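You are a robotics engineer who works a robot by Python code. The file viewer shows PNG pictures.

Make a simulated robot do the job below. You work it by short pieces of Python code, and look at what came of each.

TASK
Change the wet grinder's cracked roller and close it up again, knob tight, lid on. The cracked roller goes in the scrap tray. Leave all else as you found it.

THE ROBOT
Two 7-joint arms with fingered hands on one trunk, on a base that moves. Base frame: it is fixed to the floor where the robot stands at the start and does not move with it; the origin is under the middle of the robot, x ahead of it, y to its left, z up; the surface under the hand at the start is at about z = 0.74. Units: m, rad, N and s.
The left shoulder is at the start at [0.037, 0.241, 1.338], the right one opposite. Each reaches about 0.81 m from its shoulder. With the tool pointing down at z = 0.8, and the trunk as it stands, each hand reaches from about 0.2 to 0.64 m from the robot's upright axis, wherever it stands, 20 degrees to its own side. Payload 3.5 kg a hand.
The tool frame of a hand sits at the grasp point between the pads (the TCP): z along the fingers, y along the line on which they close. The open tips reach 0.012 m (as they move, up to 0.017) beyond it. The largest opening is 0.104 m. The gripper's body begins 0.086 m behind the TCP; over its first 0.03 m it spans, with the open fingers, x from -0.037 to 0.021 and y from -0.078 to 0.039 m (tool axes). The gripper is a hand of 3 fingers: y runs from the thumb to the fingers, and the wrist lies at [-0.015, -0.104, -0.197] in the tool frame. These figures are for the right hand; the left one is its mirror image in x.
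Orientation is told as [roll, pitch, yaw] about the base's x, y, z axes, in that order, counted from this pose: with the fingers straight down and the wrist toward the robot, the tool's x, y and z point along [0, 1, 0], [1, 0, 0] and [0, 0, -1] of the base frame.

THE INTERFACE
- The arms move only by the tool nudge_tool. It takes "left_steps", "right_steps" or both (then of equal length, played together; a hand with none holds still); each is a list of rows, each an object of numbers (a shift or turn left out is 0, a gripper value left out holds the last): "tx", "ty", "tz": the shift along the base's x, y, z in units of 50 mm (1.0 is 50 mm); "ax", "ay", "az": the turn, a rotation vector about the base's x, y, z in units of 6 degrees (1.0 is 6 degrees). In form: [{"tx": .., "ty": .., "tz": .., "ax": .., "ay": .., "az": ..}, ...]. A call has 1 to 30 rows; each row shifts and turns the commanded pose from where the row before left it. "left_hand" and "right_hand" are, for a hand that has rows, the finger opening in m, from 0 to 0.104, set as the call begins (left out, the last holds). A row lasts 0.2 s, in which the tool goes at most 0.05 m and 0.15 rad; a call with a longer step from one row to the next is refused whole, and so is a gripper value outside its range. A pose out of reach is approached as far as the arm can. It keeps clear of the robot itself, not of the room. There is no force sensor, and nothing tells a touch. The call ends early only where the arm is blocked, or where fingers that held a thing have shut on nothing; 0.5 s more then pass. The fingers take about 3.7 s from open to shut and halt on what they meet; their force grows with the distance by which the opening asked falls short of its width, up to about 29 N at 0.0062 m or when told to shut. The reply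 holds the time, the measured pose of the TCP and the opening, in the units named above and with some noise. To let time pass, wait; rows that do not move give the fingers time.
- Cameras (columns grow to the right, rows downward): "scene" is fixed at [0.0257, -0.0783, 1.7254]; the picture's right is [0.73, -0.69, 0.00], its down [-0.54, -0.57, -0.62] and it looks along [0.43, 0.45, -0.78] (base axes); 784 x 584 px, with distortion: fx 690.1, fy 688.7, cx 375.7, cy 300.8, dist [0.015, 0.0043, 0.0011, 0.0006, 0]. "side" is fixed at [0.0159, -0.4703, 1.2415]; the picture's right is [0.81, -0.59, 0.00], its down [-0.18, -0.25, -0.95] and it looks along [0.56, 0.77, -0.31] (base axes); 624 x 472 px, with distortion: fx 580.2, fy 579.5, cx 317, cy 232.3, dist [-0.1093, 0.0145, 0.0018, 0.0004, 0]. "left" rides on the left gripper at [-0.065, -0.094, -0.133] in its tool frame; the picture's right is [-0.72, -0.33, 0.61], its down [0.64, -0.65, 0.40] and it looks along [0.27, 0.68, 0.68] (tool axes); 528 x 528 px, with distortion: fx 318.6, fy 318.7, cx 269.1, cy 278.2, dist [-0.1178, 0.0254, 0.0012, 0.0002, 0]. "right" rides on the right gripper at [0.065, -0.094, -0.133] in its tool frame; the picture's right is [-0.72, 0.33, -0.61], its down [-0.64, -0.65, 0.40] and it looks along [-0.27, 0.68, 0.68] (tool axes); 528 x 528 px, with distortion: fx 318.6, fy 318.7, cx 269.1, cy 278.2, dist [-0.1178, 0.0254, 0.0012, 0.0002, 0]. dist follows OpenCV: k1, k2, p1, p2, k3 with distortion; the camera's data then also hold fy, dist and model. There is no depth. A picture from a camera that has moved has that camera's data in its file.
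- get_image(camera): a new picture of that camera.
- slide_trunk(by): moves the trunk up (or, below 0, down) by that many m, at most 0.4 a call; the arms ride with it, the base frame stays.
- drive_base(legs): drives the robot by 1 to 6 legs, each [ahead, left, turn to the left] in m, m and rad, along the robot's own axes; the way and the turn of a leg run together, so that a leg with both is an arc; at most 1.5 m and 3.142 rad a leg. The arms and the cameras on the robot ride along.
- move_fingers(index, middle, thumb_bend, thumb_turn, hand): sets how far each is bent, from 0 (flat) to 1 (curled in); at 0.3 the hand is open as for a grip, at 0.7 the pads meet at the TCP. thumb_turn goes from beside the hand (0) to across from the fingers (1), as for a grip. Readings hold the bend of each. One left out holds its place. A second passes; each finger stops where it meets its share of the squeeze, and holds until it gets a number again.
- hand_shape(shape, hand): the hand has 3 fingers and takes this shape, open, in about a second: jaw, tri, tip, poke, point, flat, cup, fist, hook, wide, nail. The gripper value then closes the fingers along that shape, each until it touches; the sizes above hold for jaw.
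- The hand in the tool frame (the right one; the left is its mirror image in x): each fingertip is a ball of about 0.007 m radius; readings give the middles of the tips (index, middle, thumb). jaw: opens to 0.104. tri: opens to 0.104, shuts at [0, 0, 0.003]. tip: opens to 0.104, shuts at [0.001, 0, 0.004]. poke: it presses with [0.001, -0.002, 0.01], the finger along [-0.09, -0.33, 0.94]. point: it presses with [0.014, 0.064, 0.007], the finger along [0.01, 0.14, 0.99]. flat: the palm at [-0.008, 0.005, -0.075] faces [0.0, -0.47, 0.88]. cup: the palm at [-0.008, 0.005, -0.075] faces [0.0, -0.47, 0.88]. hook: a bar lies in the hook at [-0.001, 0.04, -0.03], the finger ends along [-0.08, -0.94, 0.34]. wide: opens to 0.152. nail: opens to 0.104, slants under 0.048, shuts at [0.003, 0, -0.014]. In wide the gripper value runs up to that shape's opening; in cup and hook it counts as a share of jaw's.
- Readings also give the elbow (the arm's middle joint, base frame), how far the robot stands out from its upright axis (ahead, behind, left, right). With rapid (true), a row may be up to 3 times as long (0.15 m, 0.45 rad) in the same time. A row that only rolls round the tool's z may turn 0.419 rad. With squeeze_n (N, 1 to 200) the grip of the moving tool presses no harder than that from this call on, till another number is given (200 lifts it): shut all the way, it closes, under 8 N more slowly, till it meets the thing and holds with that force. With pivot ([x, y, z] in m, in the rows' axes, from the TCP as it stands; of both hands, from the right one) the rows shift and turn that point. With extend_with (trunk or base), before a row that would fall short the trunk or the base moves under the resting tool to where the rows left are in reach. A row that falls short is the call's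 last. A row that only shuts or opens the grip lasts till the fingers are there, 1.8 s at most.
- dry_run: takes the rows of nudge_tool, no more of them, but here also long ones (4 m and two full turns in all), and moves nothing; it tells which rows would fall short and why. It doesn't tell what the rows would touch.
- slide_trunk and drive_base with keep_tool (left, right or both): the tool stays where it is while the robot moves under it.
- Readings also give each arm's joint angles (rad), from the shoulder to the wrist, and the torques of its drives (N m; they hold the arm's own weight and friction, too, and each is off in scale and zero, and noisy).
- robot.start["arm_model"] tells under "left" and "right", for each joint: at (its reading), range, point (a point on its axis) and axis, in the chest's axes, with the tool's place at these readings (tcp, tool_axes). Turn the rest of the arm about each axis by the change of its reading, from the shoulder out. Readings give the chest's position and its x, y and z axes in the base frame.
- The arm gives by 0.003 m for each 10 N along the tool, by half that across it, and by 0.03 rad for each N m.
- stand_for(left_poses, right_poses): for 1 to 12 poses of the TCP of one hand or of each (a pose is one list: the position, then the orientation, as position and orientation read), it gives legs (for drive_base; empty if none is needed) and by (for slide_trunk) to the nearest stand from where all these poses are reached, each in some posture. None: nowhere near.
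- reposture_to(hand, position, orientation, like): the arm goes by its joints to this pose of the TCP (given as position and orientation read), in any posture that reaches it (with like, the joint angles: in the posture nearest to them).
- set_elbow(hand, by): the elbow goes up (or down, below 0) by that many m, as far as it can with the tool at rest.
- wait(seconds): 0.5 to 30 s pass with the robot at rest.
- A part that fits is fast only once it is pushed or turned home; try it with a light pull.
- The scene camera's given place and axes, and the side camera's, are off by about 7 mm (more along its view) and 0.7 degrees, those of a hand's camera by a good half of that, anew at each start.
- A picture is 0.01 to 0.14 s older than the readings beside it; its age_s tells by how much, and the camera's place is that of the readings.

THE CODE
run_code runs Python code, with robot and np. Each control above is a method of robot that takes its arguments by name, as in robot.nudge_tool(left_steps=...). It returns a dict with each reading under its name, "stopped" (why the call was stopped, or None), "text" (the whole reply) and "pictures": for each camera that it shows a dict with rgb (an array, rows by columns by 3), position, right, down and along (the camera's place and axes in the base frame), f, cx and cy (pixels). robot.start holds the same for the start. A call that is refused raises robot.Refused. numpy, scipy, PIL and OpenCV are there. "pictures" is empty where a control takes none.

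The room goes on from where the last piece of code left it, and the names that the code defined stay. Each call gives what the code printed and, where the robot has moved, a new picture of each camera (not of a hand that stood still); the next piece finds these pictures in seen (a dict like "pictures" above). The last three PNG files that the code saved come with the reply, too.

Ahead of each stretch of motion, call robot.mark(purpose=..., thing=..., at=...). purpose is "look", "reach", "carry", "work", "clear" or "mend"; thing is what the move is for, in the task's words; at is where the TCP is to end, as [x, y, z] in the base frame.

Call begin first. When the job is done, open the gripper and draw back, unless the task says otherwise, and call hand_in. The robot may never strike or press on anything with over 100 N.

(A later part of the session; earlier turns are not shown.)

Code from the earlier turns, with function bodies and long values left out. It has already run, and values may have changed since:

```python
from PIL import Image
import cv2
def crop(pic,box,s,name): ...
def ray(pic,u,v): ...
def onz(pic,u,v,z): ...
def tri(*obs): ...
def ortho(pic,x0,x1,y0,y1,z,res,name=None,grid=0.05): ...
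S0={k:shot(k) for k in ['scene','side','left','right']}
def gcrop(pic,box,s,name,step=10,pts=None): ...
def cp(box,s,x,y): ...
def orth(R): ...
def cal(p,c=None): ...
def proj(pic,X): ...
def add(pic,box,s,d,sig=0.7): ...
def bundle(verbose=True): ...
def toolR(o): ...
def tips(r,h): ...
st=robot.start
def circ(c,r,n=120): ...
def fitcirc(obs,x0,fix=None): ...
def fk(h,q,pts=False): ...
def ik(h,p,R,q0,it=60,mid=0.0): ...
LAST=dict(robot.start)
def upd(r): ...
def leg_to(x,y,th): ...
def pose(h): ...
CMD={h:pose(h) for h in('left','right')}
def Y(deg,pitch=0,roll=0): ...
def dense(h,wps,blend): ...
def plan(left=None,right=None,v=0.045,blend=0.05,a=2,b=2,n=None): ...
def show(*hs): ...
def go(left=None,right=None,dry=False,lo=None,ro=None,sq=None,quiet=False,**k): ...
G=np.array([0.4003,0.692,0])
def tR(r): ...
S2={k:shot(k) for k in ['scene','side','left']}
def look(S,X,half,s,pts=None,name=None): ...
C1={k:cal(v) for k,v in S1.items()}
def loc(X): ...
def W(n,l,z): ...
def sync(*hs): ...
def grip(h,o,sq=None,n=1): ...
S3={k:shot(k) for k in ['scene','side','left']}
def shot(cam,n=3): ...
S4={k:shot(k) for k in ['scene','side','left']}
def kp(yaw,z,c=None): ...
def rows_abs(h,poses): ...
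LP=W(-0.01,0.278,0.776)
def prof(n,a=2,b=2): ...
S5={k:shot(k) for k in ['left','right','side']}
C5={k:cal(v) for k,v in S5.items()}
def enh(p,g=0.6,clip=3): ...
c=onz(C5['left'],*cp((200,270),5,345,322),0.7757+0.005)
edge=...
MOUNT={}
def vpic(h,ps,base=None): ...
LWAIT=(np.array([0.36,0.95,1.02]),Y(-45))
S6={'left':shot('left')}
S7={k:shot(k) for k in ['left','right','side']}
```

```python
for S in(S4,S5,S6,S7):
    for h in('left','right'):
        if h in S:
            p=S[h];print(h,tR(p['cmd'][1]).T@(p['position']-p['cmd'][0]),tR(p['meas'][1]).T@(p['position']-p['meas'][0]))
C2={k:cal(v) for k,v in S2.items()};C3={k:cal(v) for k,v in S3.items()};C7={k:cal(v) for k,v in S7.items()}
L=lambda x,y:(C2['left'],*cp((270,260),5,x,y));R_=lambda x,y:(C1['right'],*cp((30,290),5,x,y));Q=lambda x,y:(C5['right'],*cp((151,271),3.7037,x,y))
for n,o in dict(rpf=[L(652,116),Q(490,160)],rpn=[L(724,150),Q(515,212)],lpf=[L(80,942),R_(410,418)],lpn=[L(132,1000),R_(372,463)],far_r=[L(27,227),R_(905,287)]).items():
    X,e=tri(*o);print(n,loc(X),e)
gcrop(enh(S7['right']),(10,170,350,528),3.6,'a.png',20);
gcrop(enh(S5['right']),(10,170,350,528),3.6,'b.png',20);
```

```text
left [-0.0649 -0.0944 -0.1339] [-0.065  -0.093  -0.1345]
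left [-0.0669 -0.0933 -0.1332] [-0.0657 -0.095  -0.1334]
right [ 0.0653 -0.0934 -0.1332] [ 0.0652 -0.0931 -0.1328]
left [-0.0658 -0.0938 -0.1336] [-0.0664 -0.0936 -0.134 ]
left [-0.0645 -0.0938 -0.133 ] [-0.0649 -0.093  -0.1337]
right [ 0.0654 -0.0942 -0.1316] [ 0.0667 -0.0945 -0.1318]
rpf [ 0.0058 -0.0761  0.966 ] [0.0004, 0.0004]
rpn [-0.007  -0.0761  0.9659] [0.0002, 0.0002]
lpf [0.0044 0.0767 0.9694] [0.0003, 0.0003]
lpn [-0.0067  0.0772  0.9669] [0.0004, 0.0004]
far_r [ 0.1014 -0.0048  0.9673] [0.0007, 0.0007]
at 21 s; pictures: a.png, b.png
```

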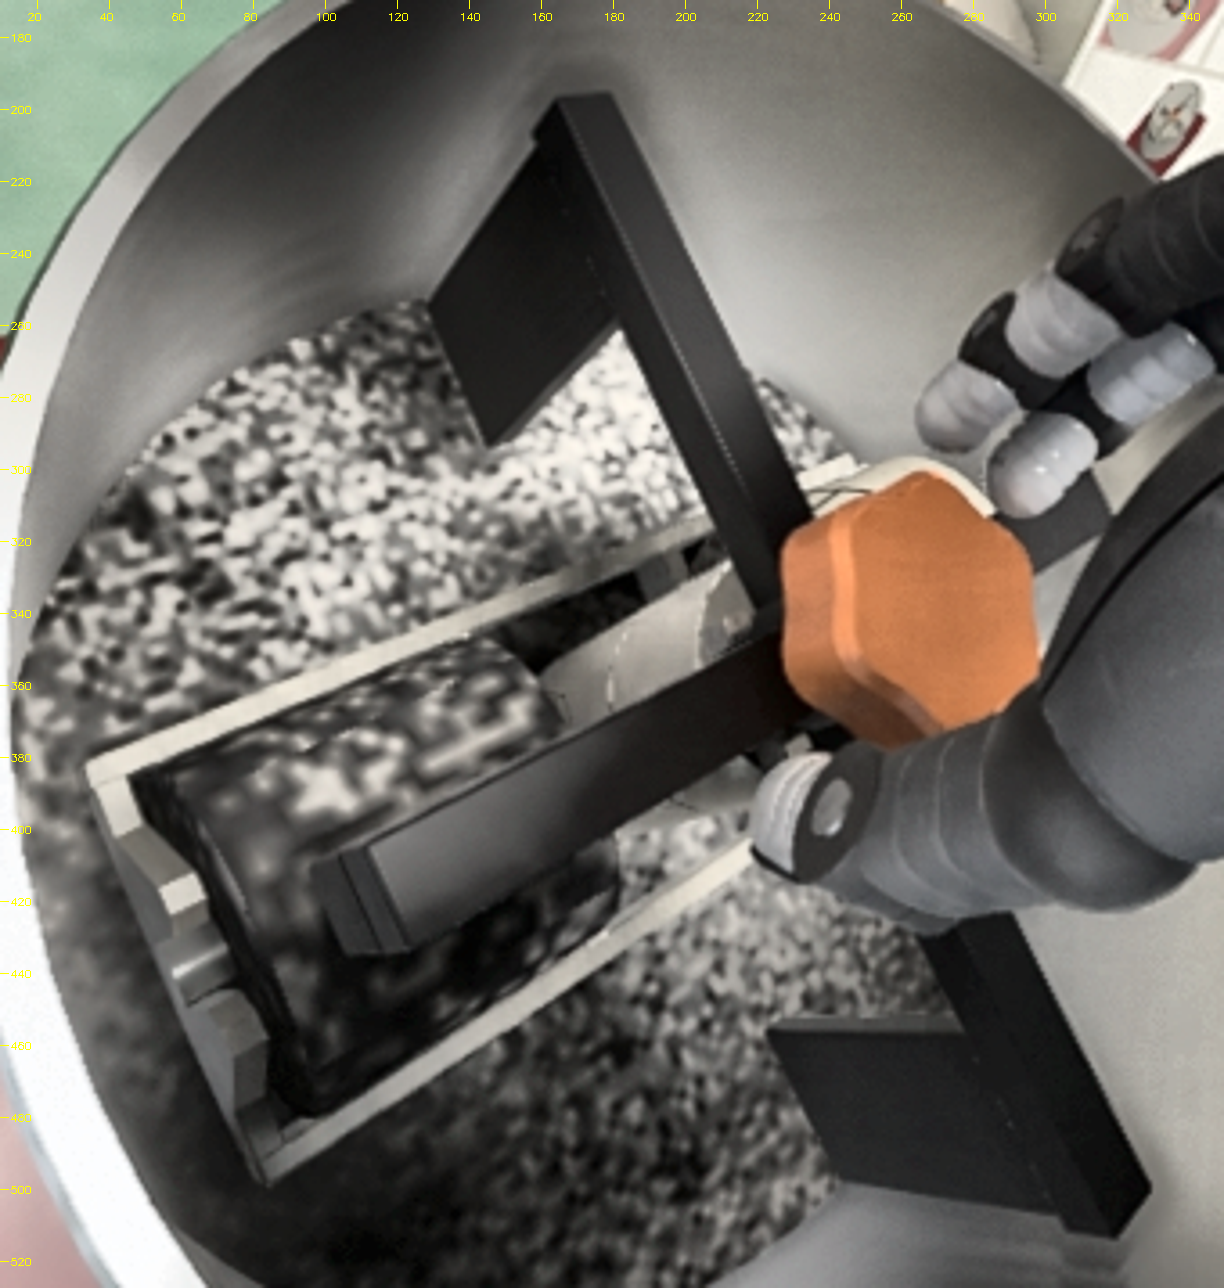

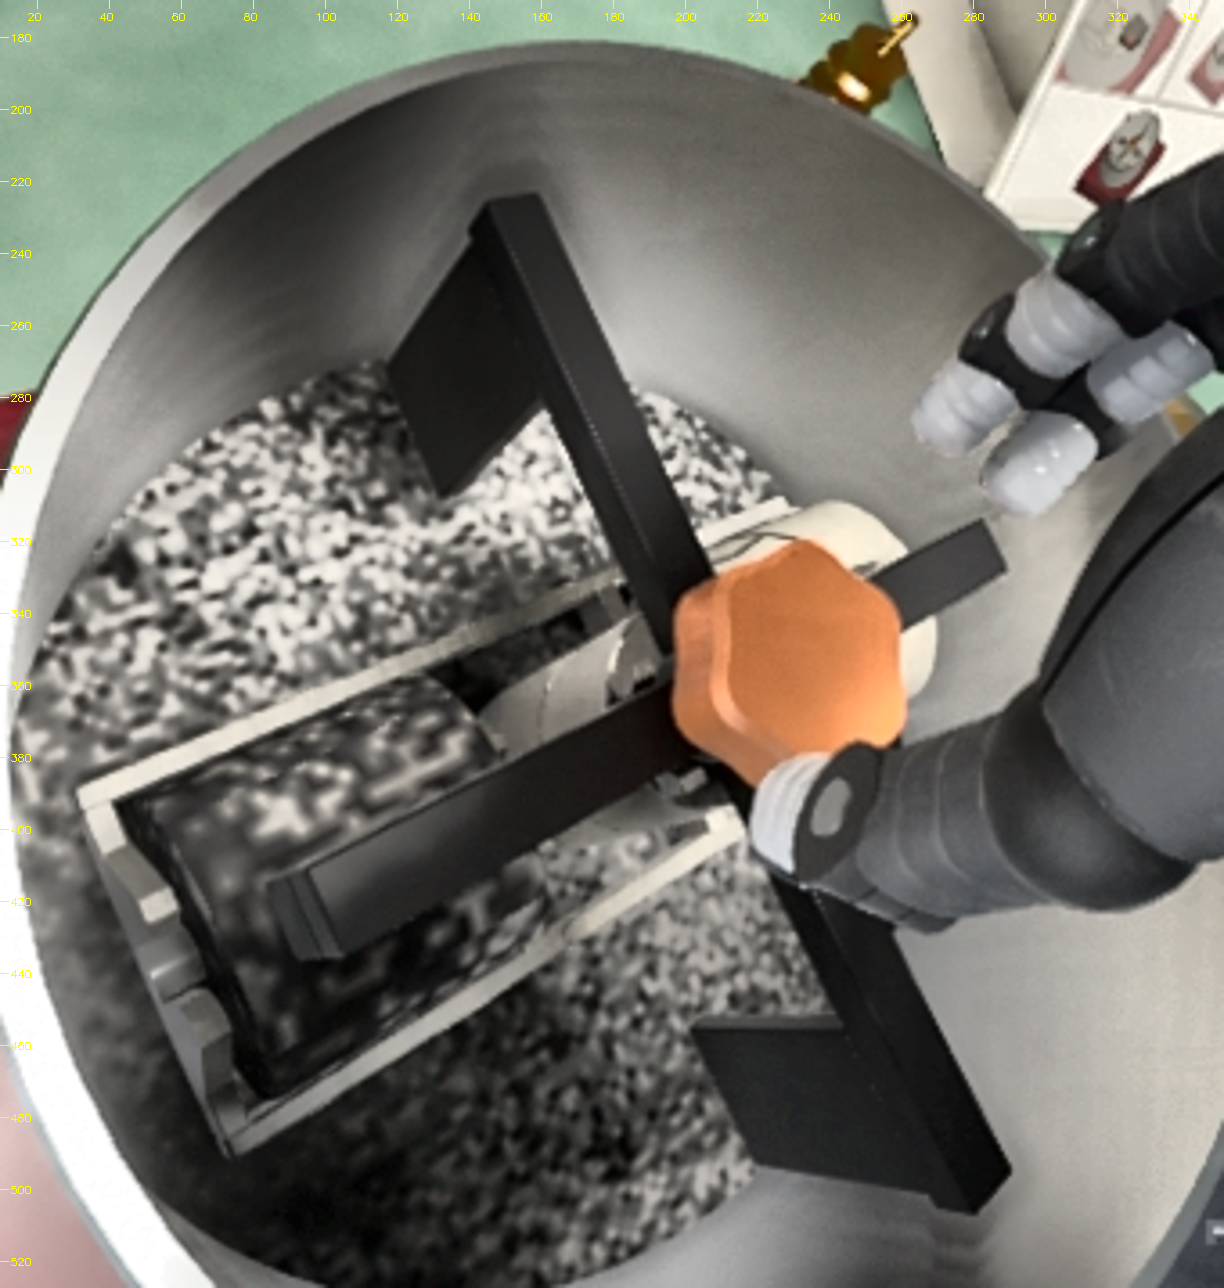

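```python
robot.mark(purpose='work',thing='knob',at=list(map(float,kp(128.5,0.988))))
grip('right',0.0,200)
K0={k:shot(k) for k in ['left','right','side']}
def turn(y0,y1,z0,z1,step=8.3,a=1,b=1,c=None,h='right',quiet=False,**kw):
    n=1
    while np.diff(prof(n,a,b)).max()*abs(y1-y0)>step:n+=1
    ps=[(kp(y0+(y1-y0)*u,z0+(z1-z0)*u,c),Y(y0+(y1-y0)*u)) for u in prof(n,a,b)[1:]]
    r=upd(robot.nudge_tool(**{h+'_steps':rows_abs(h,ps)},**kw));CMD[h]=ps[-1]
    if not quiet: print('t',r['time_s'],n,'rows');show(h)
    if r.get('stopped'): CMD[h]=pose(h);print(r['text'])
    return r
turn(-51.5,-21.5,0.986,0.9863,step=7,a=2)
K1={k:shot(k) for k in ['left','right','side']}
Image.fromarray(np.vstack([look(S,G+[0,0,0.985],0.05,520) for S in(K0,K1)])).save('a.png')
```

```text
t 23.1
right [0.4019 0.6925 0.9855] [ -0.1   0.1 -51.4] err mm [-0.3 -0.4 -0.5] deg [0.  0.1 0.1] open 0.0277 
   q [1.3, -0.108, -1.682, 1.162, 0.852, -1.841, 2.34] 
   tau [14.27, -1.98, 6.41, 1.35, -0.45, -0.58, 0.05] 
   tips [[0.0059, 0.0206, 0.0036], [-0.0109, 0.0216, 0.0044], [0.0003, -0.0245, 0.0031]] elbow [0.2707, 0.4981, 1.2435]
t 24.7 6 rows
right [0.402  0.6939 0.9847] [  0.1   0.1 -21.6] err mm [ 0.5  0.2 -1.6] deg [ 0.1  0.1 -0.1] open 0.0273 
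   q [1.349, 0.068, -1.766, 1.489, 0.735, -1.635, 2.053] 
   tau [15.43, 0.68, 7.48, 1.18, -0.72, -0.77, -0.07] 
   tips [[0.0071, 0.0209, 0.0049], [-0.0109, 0.0216, 0.0044], [0.0003, -0.0245, 0.0031]] elbow [0.2857, 0.4453, 1.2519]
left box (281, 32, 387, 138) scale 4.90566037735849
right box (176, 244, 360, 428) scale 2.8260869565217392
side box (111, 145, 159, 193) scale 10.833333333333334
left box (281, 31, 387, 137) scale 4.90566037735849
right box (174, 245, 360, 431) scale 2.795698924731183
side box (111, 145, 159, 193) scale 10.833333333333334
at 25 s; pictures: scene, right, side, a.png
```

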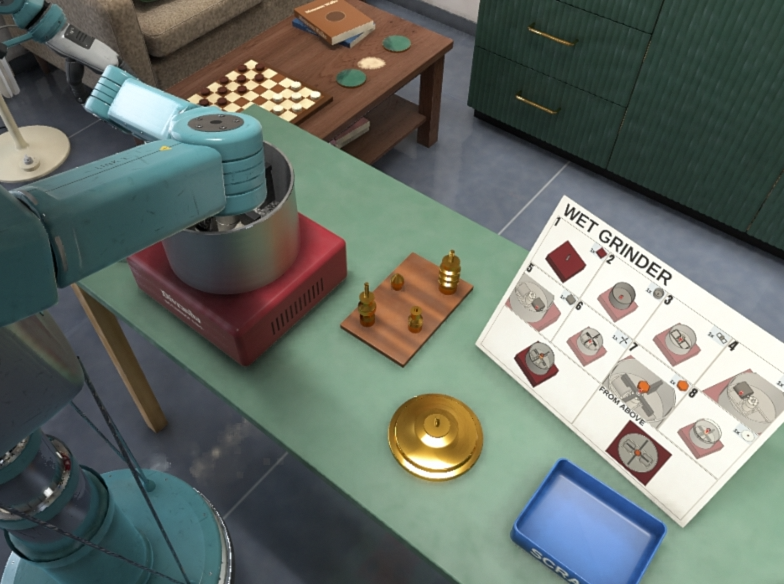

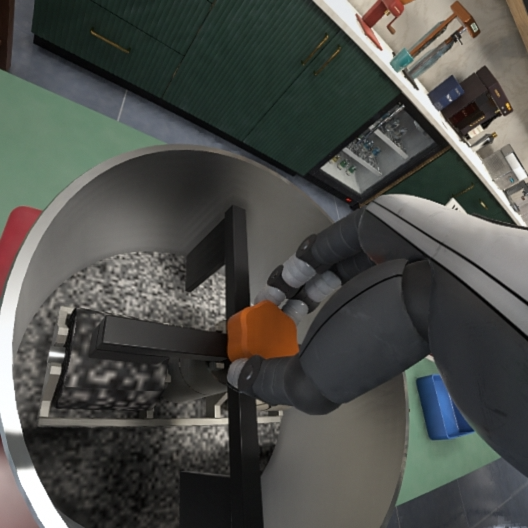

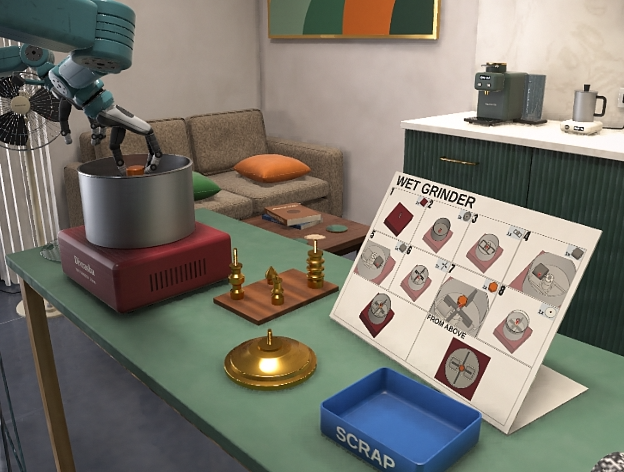

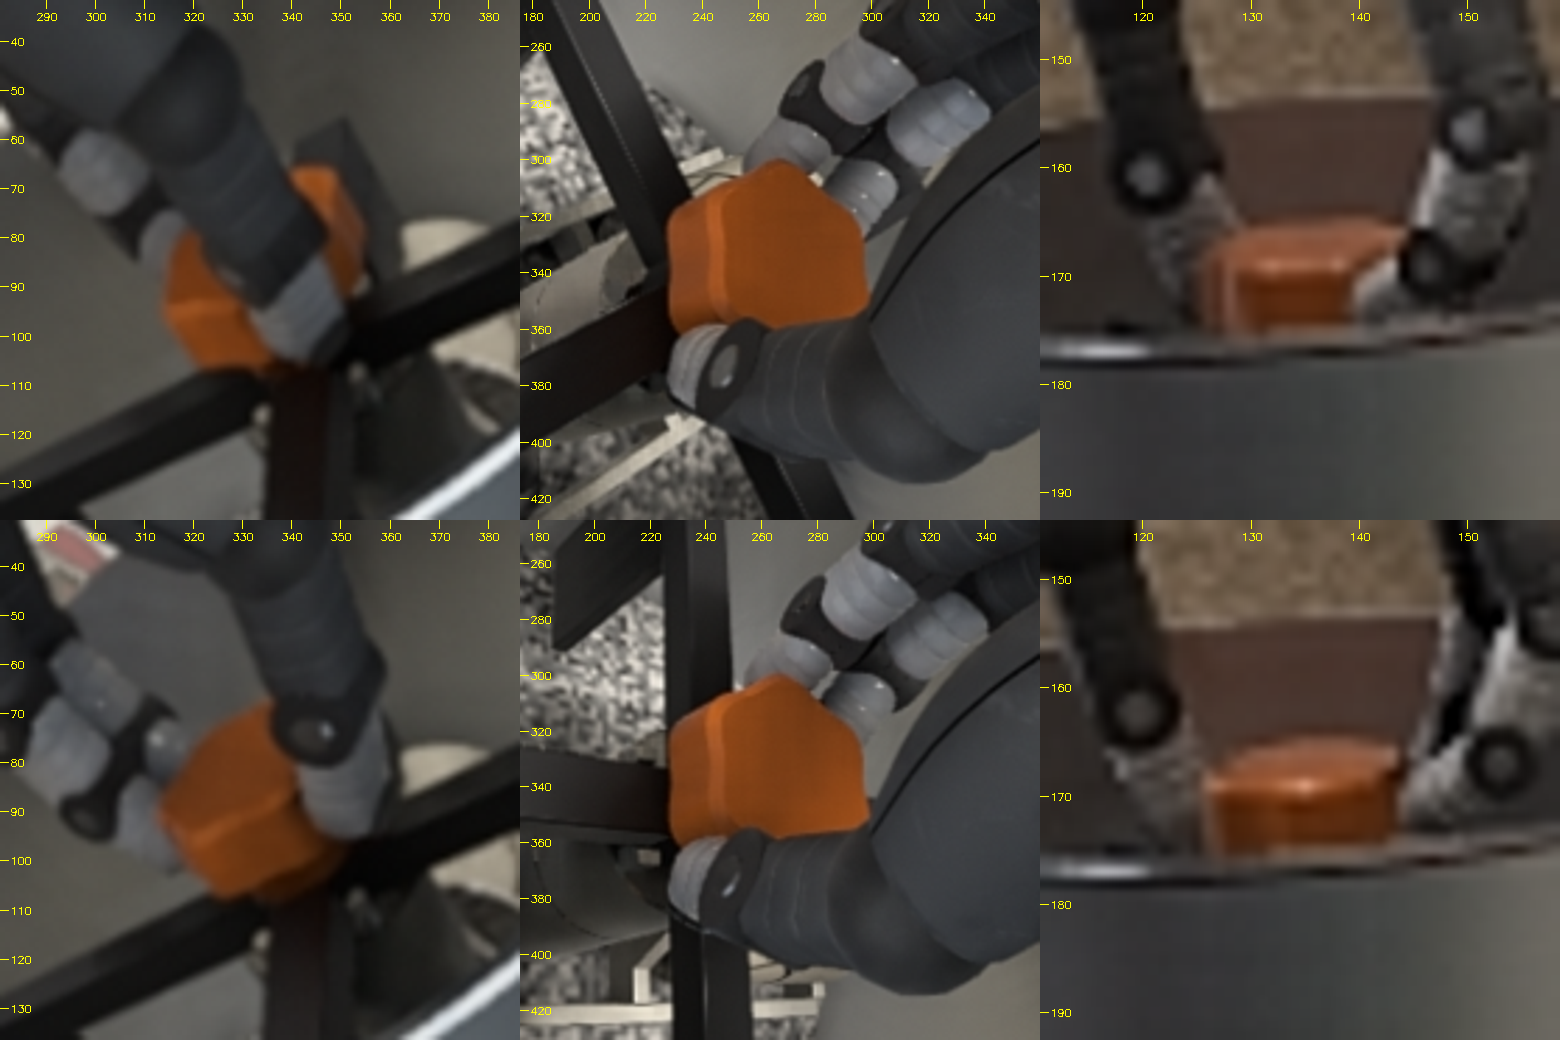

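```python
r=turn(-21.5,128.5,0.9863,0.988)
K2={k:shot(k) for k in ['left','right','side']}
look(K2,G+[0,0,0.985],0.05,520,name='a.png');
```

```text
t 29.1 20 rows
right [0.3973 0.6923 0.9872] [ -0.3  -0.4 128.4] err mm [-1.1  1.2 -0.8] deg [ 0.5 -0.  -0.1] open 0.027 
   q [1.374, 0.157, -1.696, 0.908, 2.159, -1.194, -1.541] 
   tau [17.68, 2.07, 6.84, -0.99, -0.02, -0.25, -0.01] 
   tips [[0.005, 0.0203, 0.004], [-0.0119, 0.0213, 0.005], [0.0009, -0.024, 0.0027]] elbow [0.2944, 0.4195, 1.2601]
left box (281, 32, 387, 138) scale 4.90566037735849
right box (173, 244, 357, 428) scale 2.8260869565217392
side box (111, 145, 159, 193) scale 10.833333333333334
at 29 s; pictures: scene, right, side, a.png
```

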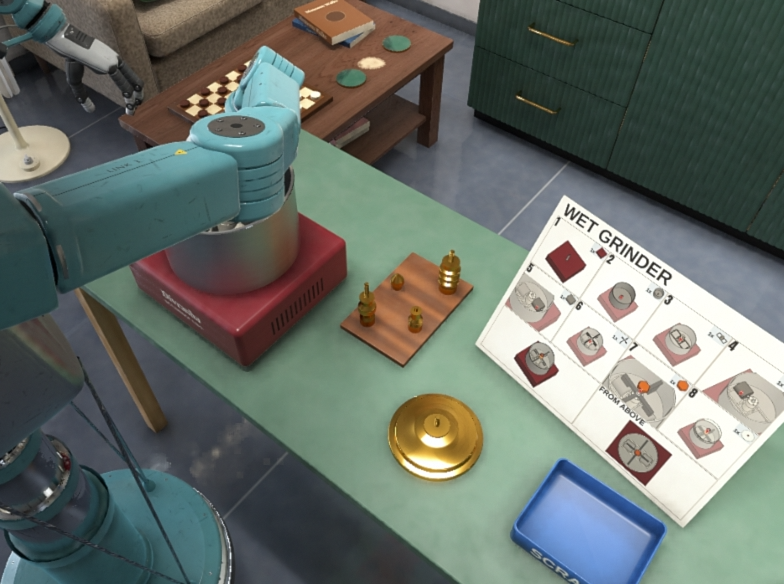

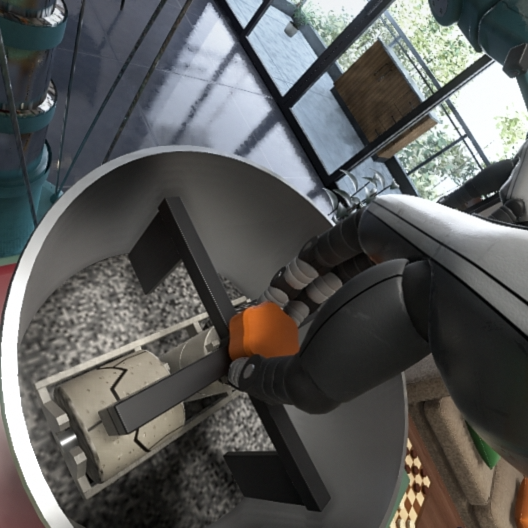

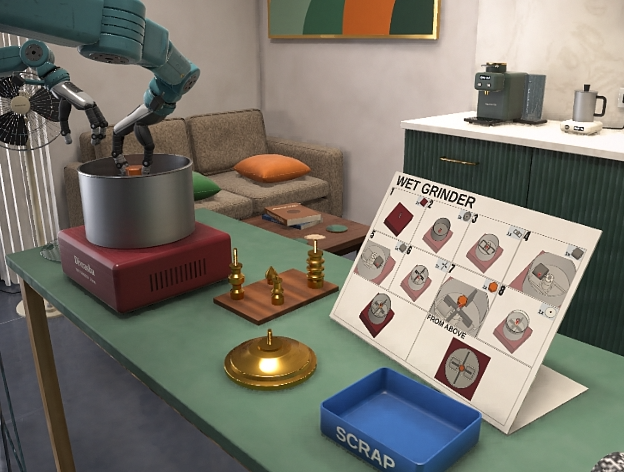

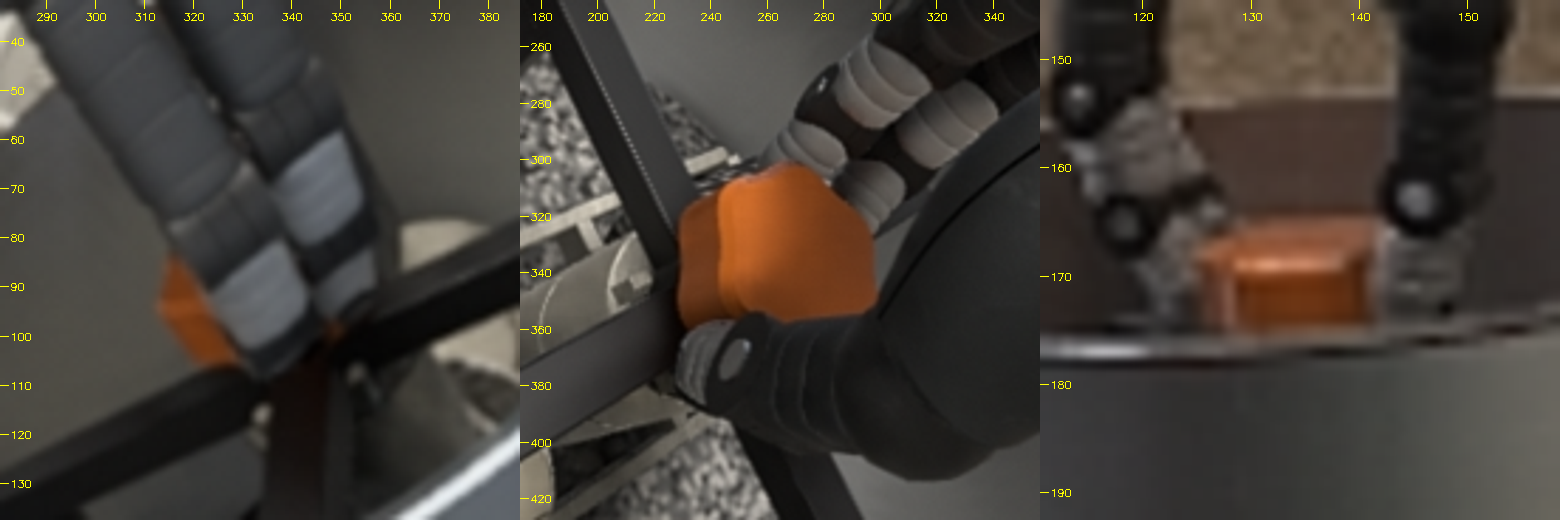

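```python
def swing(y0,y1,z0,z1,o=0.058,c=None,step=17):
    n=1
    while np.diff(prof(n,2,2)).max()*abs(y1-y0)>step:n+=1
    ps=[(kp(y0+(y1-y0)*u,z0+(z1-z0)*u,c),Y(y0+(y1-y0)*u)) for u in prof(n,2,2)[1:]]
    r=upd(robot.nudge_tool(right_steps=rows_abs('right',ps)));CMD['right']=ps[-1];print('t',r['time_s'],n,'rows');show('right')
    if r.get('stopped'): raise RuntimeError(r['text'])
robot.mark(purpose='work',thing='knob',at=list(map(float,kp(-51.5,0.987))))
grip('right',0.056)
K3={k:shot(k) for k in ['left','right','side']}
swing(128.5,-51.5,0.988,0.987)
K4={k:shot(k) for k in ['left','right','side']}
Image.fromarray(np.vstack([np.hstack([gcrop(S['left'],(300,55,370,125),7,None),gcrop(S['right'],(218,290,316,388),5,None),gcrop(S['side'],(118,150,153,185),14,None)]) for S in(S7,K4)])).save('a.png')
```

```text
t 30.7
right [0.3994 0.6903 0.988 ] [ -0.2  -0.3 128.3] err mm [ 1.  -0.8  0. ] deg [ 0.4 -0.  -0.2] open 0.0569 
   q [1.377, 0.157, -1.695, 0.904, 2.159, -1.197, -1.539] 
   tau [15.7, -1.45, 6.68, 0.72, 0.69, -0.01, 0.07] 
   tips [[0.0069, 0.035, 0.0042], [-0.0114, 0.0359, 0.0044], [0.0005, -0.0367, 0.0034]] elbow [0.292, 0.4202, 1.263]
t 34.0 13 rows
right [0.4016 0.6925 0.9863] [ -0.3  -0.1 -51.9] err mm [-0.6 -0.4 -0.7] deg [-0.2  0.2 -0.4] open 0.0571 
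   q [1.281, -0.106, -1.649, 1.159, 0.82, -1.864, 2.328] 
   tau [13.81, -2.19, 6.72, 1.19, -0.4, -0.36, 0.09] 
   tips [[0.0069, 0.035, 0.0042], [-0.0114, 0.0359, 0.0044], [0.0005, -0.0367, 0.0034]] elbow [0.2647, 0.4986, 1.2384]
at 34 s; pictures: scene, right, side, a.png
```

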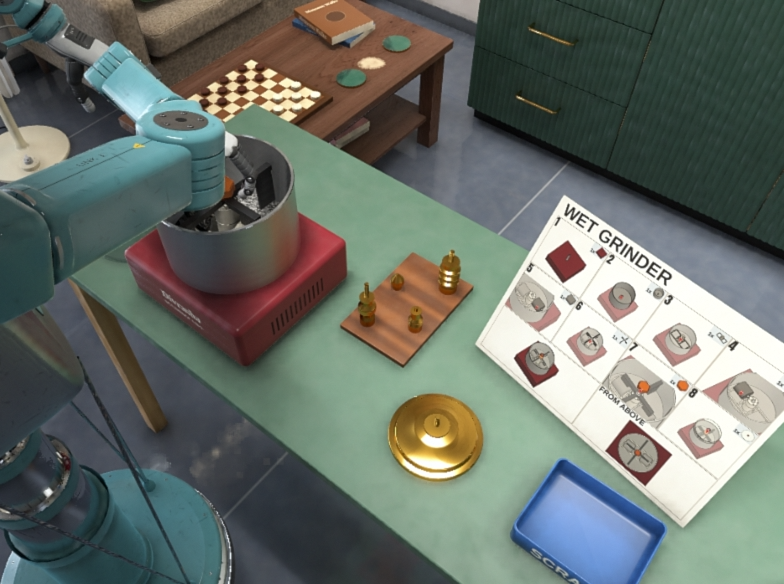

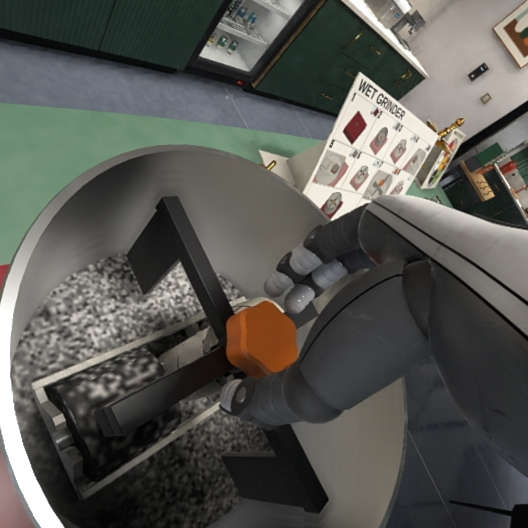

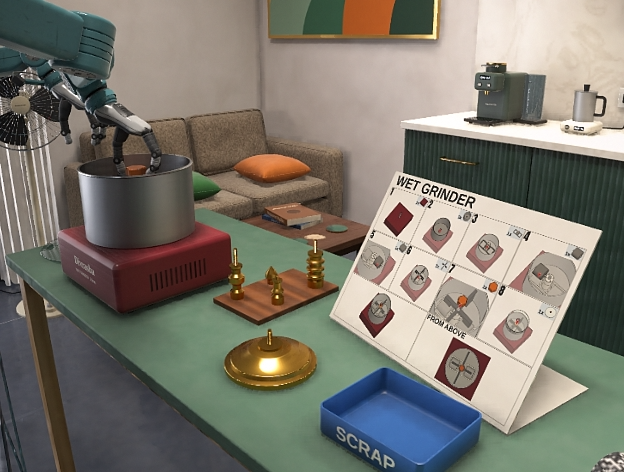

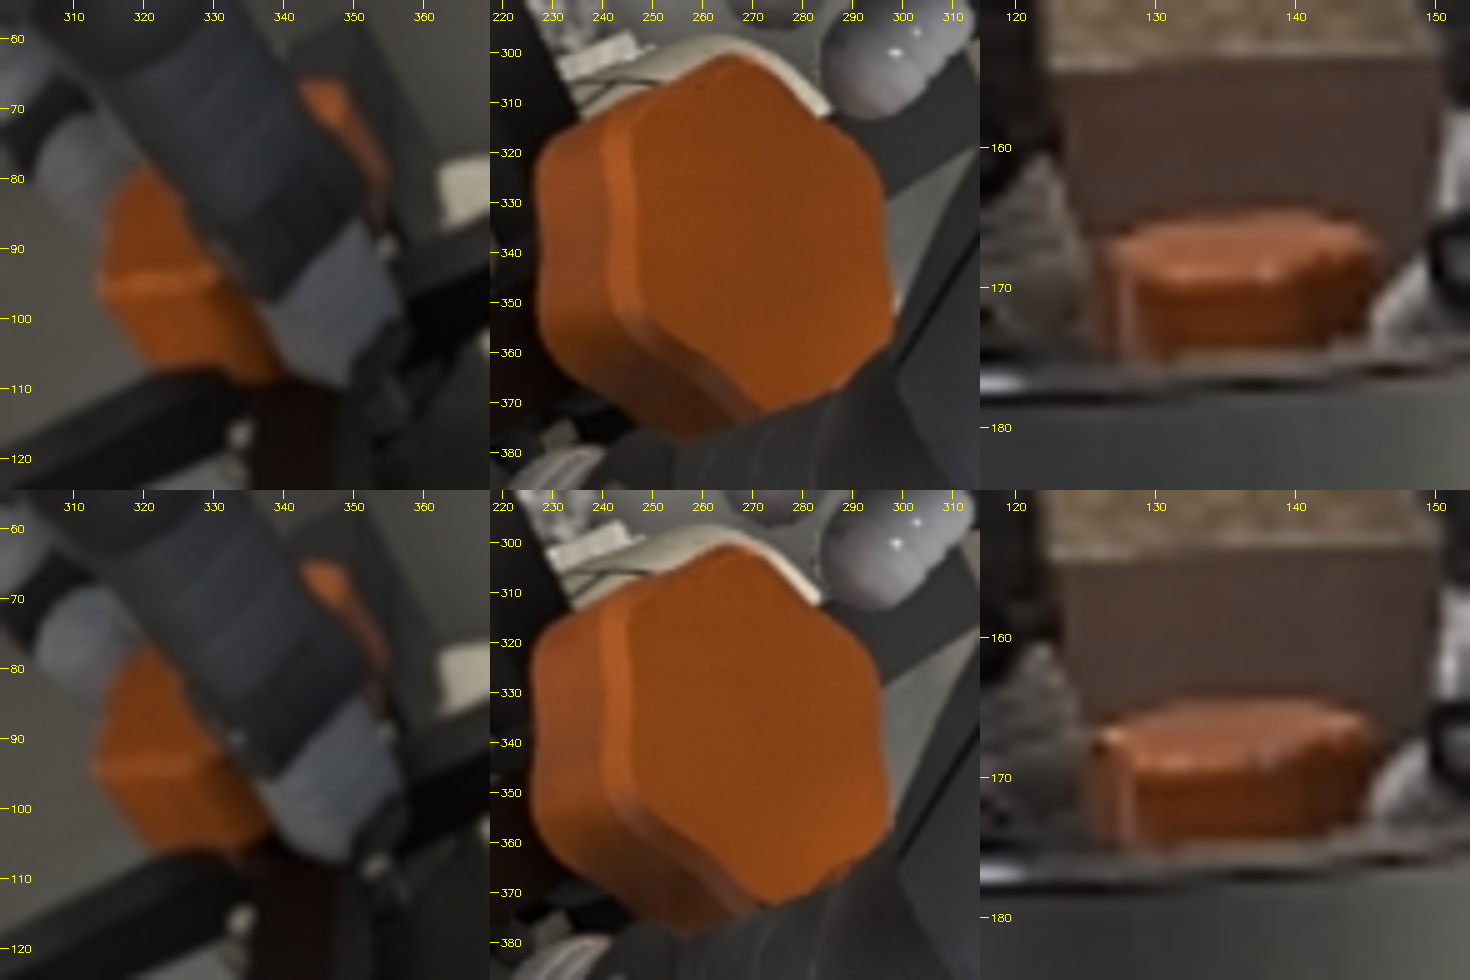

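```python
def ktop(p):
    a=p['rgb'][150:168,132:139].astype(float);m=(a[...,0]-a[...,2]).mean(1);m0=np.median(m[6:10]);
    i=np.argmax((m>m0+30)&(np.arange(len(m))>5));return 150+i-1+(m0+30-m[i-1])/(m[i]-m[i-1])
robot.mark(purpose='work',thing='knob',at=list(map(float,kp(128.5,0.990))))
grip('right',0.0)
K5={k:shot(k) for k in ['right','side']}
turn(-51.5,128.5,0.987,0.9902,a=2)
K6={k:shot(k) for k in ['left','right','side']}
print([round(ktop(S['side']),2) for S in(S7,K0,K1,K2,K3,K4,K5,K6)])
def kview(*Ss,name='a.png'): Image.fromarray(np.vstack([np.hstack([gcrop(S['left'],(300,55,370,125),5.6,None),gcrop(S['right'],(218,290,316,388),4,None),gcrop(S['side'],(120,152,148,180),14,None)]) for S in Ss])).save(name)
kview(K2,K6)
```

```text
t 36.1
right [0.4021 0.6924 0.9862] [ -0.2  -0.2 -51.6] err mm [-0.1 -0.5 -0.8] deg [-0.3  0.1 -0.1] open 0.0296 
   q [1.281, -0.106, -1.649, 1.159, 0.82, -1.864, 2.327] 
   tau [13.69, -3.27, 6.29, 1.84, -0.12, -0.34, 0.02] 
   tips [[0.006, 0.0205, 0.0044], [-0.011, 0.0201, 0.0041], [0.0005, -0.0274, 0.0027]] elbow [0.2647, 0.4986, 1.2384]
t 41.2 24 rows
right [0.399  0.6929 0.9873] [ -0.5  -0.3 128.6] err mm [ 0.6  1.8 -2.9] deg [ 0.6 -0.2  0.1] open 0.0264 
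   q [1.375, 0.157, -1.691, 0.911, 2.155, -1.194, -1.541] 
   tau [16.13, 1.75, 5.84, 0.0, 0.1, -1.07, 0.2] 
   tips [[0.0064, 0.0212, 0.0042], [-0.01, 0.0208, 0.0043], [0.0009, -0.0259, 0.0031]] elbow [0.2928, 0.4196, 1.2644]
[np.float64(165.05), np.float64(165.38), np.float64(165.21), np.float64(164.97), np.float64(164.71), np.float64(164.93), np.float64(165.38), np.float64(164.34)]
at 41 s; pictures: scene, right, side, a.png
```

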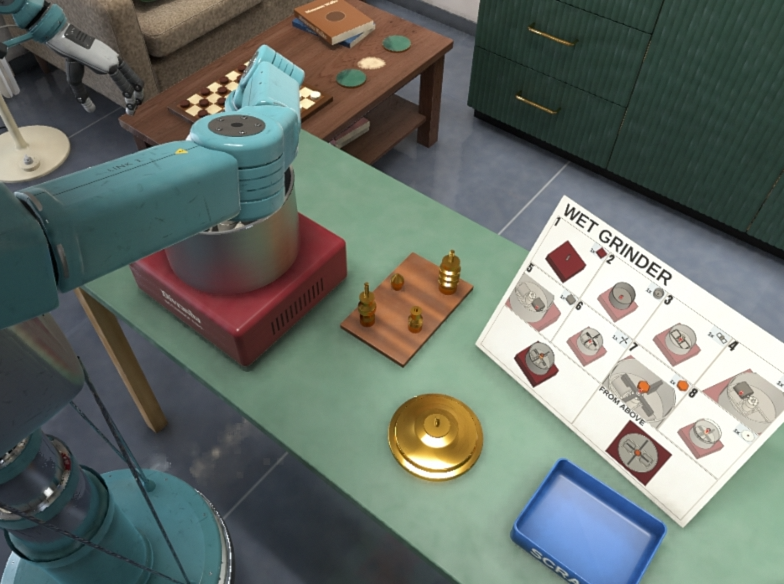

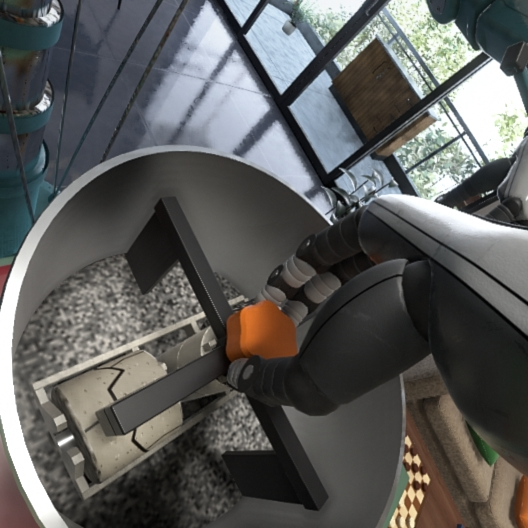

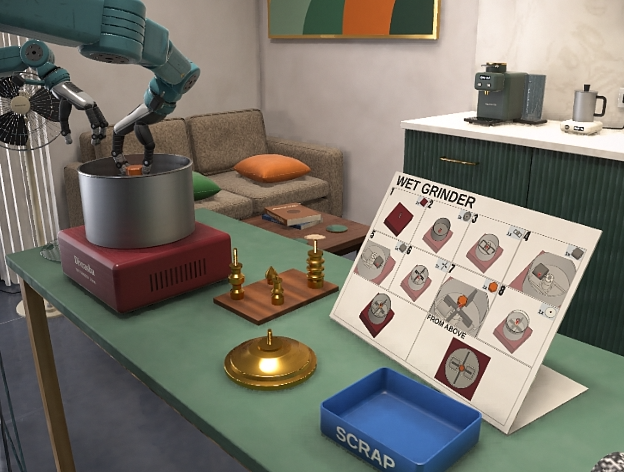

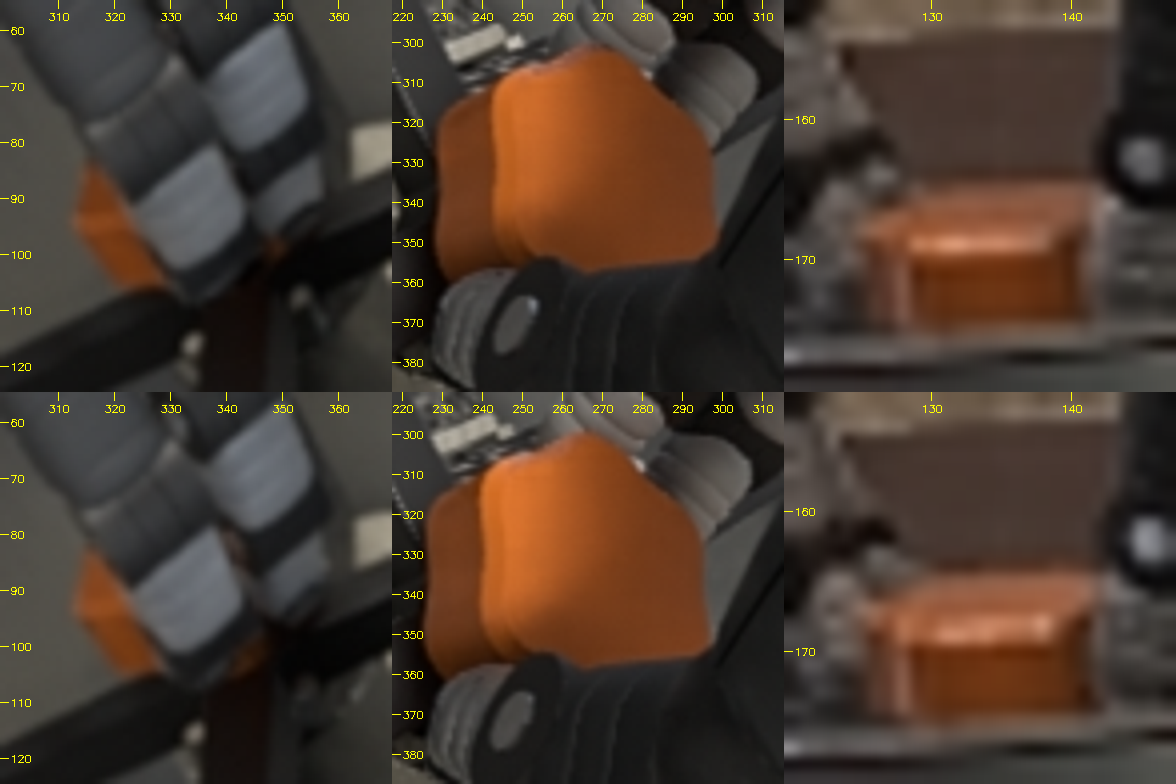

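```python
KS=[K2,K6]
def unscrew(z0):
    robot.mark(purpose='work',thing='knob',at=list(map(float,kp(128.5,z0+0.0035))))
    grip('right',0.056)
    swing(128.5,-51.5,CMD['right'][0][2],z0)
    grip('right',0.0)
    turn(-51.5,128.5,z0,z0+0.0035,a=2)
    KS.append({k:shot(k) for k in ['left','right','side']})
    print([round(ktop(S['side']),2) for S in KS]);kview(*KS[-2:])
unscrew(0.9877)
```

```text
t 42.8
right [0.3994 0.689  0.9896] [ -0.2  -0.1 128.6] err mm [ 1.  -2.1 -0.6] deg [ 0.2 -0.1  0.1] open 0.0561 
   q [1.377, 0.159, -1.691, 0.909, 2.152, -1.201, -1.538] 
   tau [15.95, -1.3, 6.71, 0.7, 0.69, -0.05, 0.08] 
   tips [[0.0062, 0.0351, 0.0042], [-0.0113, 0.0345, 0.0034], [0.0002, -0.0356, 0.0023]] elbow [0.2928, 0.4196, 1.2644]
t 46.1 13 rows
right [0.4014 0.6918 0.9876] [ -0.2   0.2 -51.6] err mm [-0.8 -1.1 -0.1] deg [ 0.   0.2 -0.1] open 0.0559 
   q [1.272, -0.099, -1.63, 1.173, 0.803, -1.876, 2.318] 
   tau [13.69, -2.2, 6.06, 1.77, -0.58, -0.22, 0.08] 
   tips [[0.0062, 0.0351, 0.0042], [-0.0113, 0.0345, 0.0034], [0.0002, -0.0356, 0.0023]] elbow [0.2694, 0.4942, 1.2338]
t 47.9
right [0.4018 0.6923 0.9874] [ -0.1   0.1 -51.5] err mm [-0.4 -0.6 -0.3] deg [-0.   0.1  0. ] open 0.0313 
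   q [1.272, -0.099, -1.63, 1.173, 0.801, -1.873, 2.316] 
   tau [14.14, -2.84, 6.34, 1.33, -0.38, -0.6, -0.01] 
   tips [[0.0061, 0.0214, 0.0034], [-0.0109, 0.0216, 0.0034], [0.001, -0.0262, 0.0034]] elbow [0.2694, 0.4942, 1.2338]
t 53.1 24 rows
right [0.4002 0.6926 0.9899] [ -0.3  -0.2 128.5] err mm [ 1.8  1.5 -1.3] deg [ 0.4 -0.1  0. ] open 0.0284 
   q [1.372, 0.157, -1.686, 0.911, 2.149, -1.197, -1.536] 
   tau [17.89, 2.14, 7.31, 0.51, 0.58, -1.23, 0.23] 
   tips [[0.0048, 0.0224, 0.0042], [-0.011, 0.0214, 0.0049], [0.0017, -0.0258, 0.0029]] elbow [0.2899, 0.4202, 1.26]
[np.float64(164.97), np.float64(164.34), np.float64(164.24)]
at 53 s; pictures: scene, side, a.png
```

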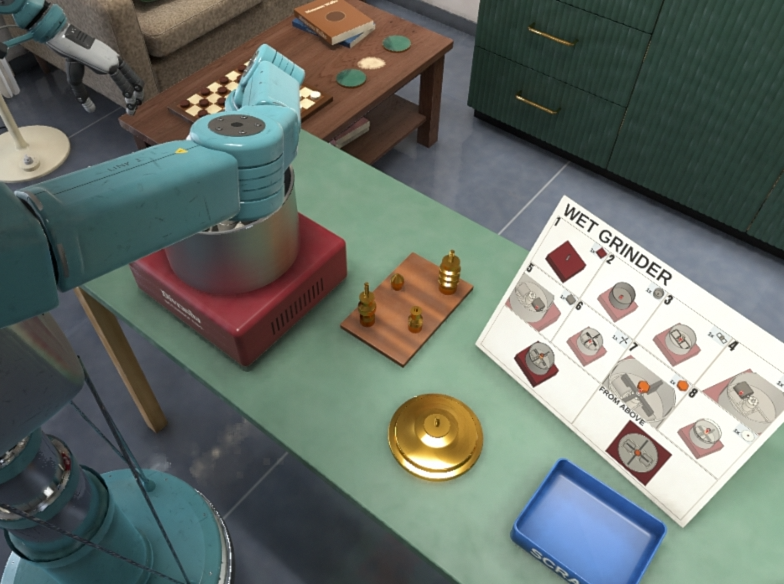

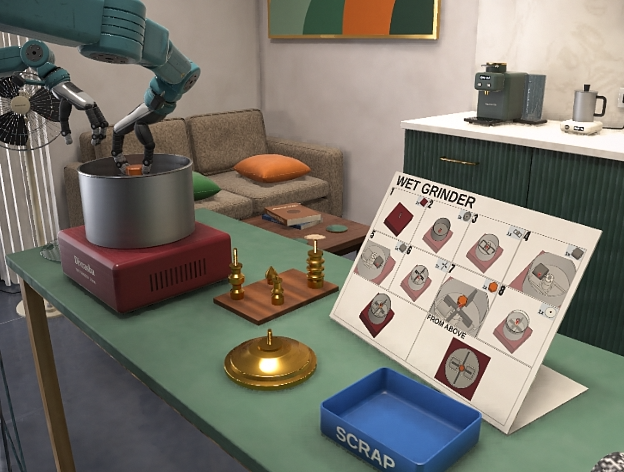

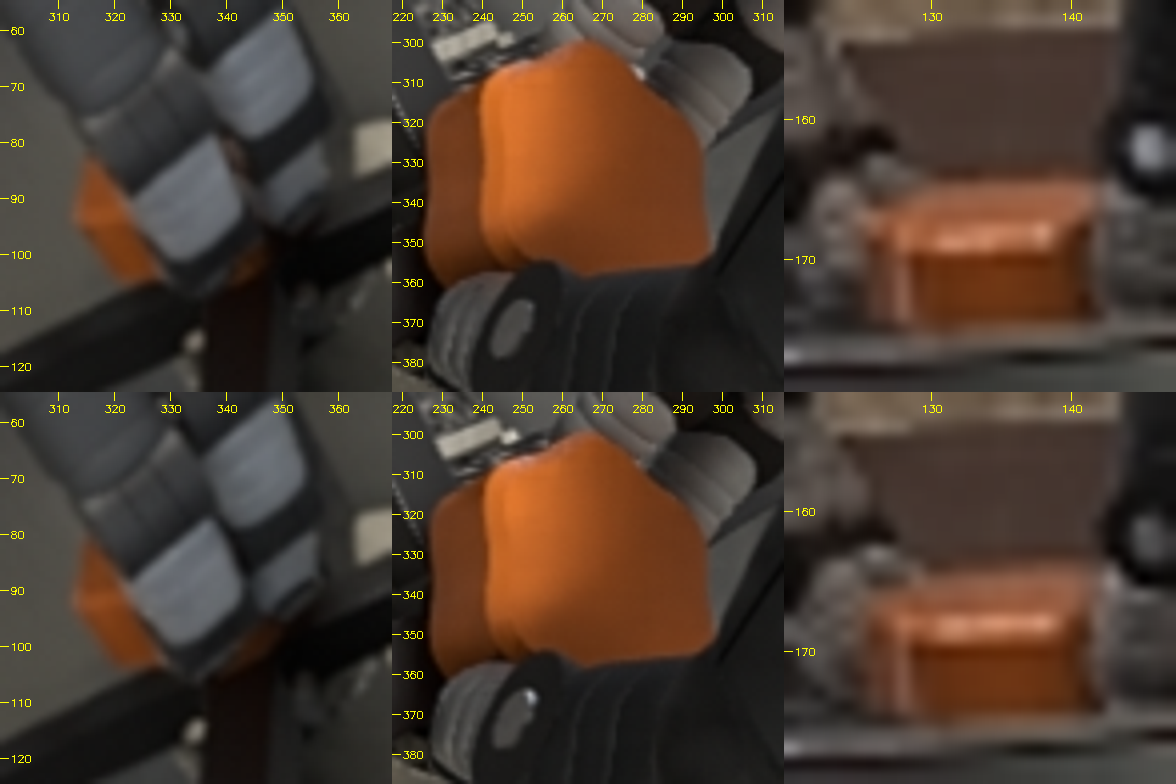

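```python
unscrew(0.9884)
```

```text
t 54.4
right [0.3972 0.6897 0.992 ] [ -0.1  -0.2 128.6] err mm [-1.2 -1.4  0.8] deg [0.2 0.  0.1] open 0.0543 
   q [1.379, 0.164, -1.686, 0.922, 2.147, -1.201, -1.527] 
   tau [15.56, -1.26, 6.74, 0.58, 0.69, -0.04, 0.08] 
   tips [[0.0063, 0.0353, 0.0037], [-0.0115, 0.036, 0.0042], [-0.0001, -0.0365, 0.0029]] elbow [0.2911, 0.4167, 1.2643]
t 58.2 13 rows
right [0.3998 0.6928 0.988 ] [  0.1   0.2 -51.5] err mm [-2.4 -0.1 -0.4] deg [0.2 0.1 0. ] open 0.0543 
   q [1.293, -0.101, -1.66, 1.178, 0.836, -1.861, 2.339] 
   tau [13.85, -3.12, 6.55, 1.11, -0.5, -0.28, 0.04] 
   tips [[0.0063, 0.0353, 0.0037], [-0.0107, 0.0354, 0.0042], [-0.0001, -0.0365, 0.0029]] elbow [0.2701, 0.495, 1.2405]
t 60.0
right [0.4001 0.6931 0.9878] [  0.2   0.2 -51.5] err mm [-2.1  0.2 -0.6] deg [ 0.2 -0.   0. ] open 0.0284 
   q [1.293, -0.101, -1.66, 1.178, 0.836, -1.859, 2.339] 
   tau [14.19, -3.13, 6.32, 1.31, -0.17, -0.46, 0.0] 
   tips [[0.0054, 0.022, 0.0042], [-0.0114, 0.021, 0.0033], [0.0013, -0.0255, 0.0035]] elbow [0.2701, 0.495, 1.2405]
t 65.2 24 rows
right [0.3977 0.6919 0.9893] [ -0.1  -0.2 128.6] err mm [-0.7  0.8 -2.6] deg [0.2 0.1 0.1] open 0.0271 
   q [1.37, 0.157, -1.676, 0.911, 2.136, -1.208, -1.531] 
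   tau [19.86, -0.37, 9.42, 1.16, 1.37, -0.68, 0.17] 
   tips [[0.007, 0.0206, 0.0033], [-0.0108, 0.022, 0.0046], [-0.0016, -0.024, 0.0031]] elbow [0.294, 0.4217, 1.2634]
[np.float64(164.97), np.float64(164.34), np.float64(164.24), np.float64(163.99)]
at 65 s; pictures: scene, side, a.png
```

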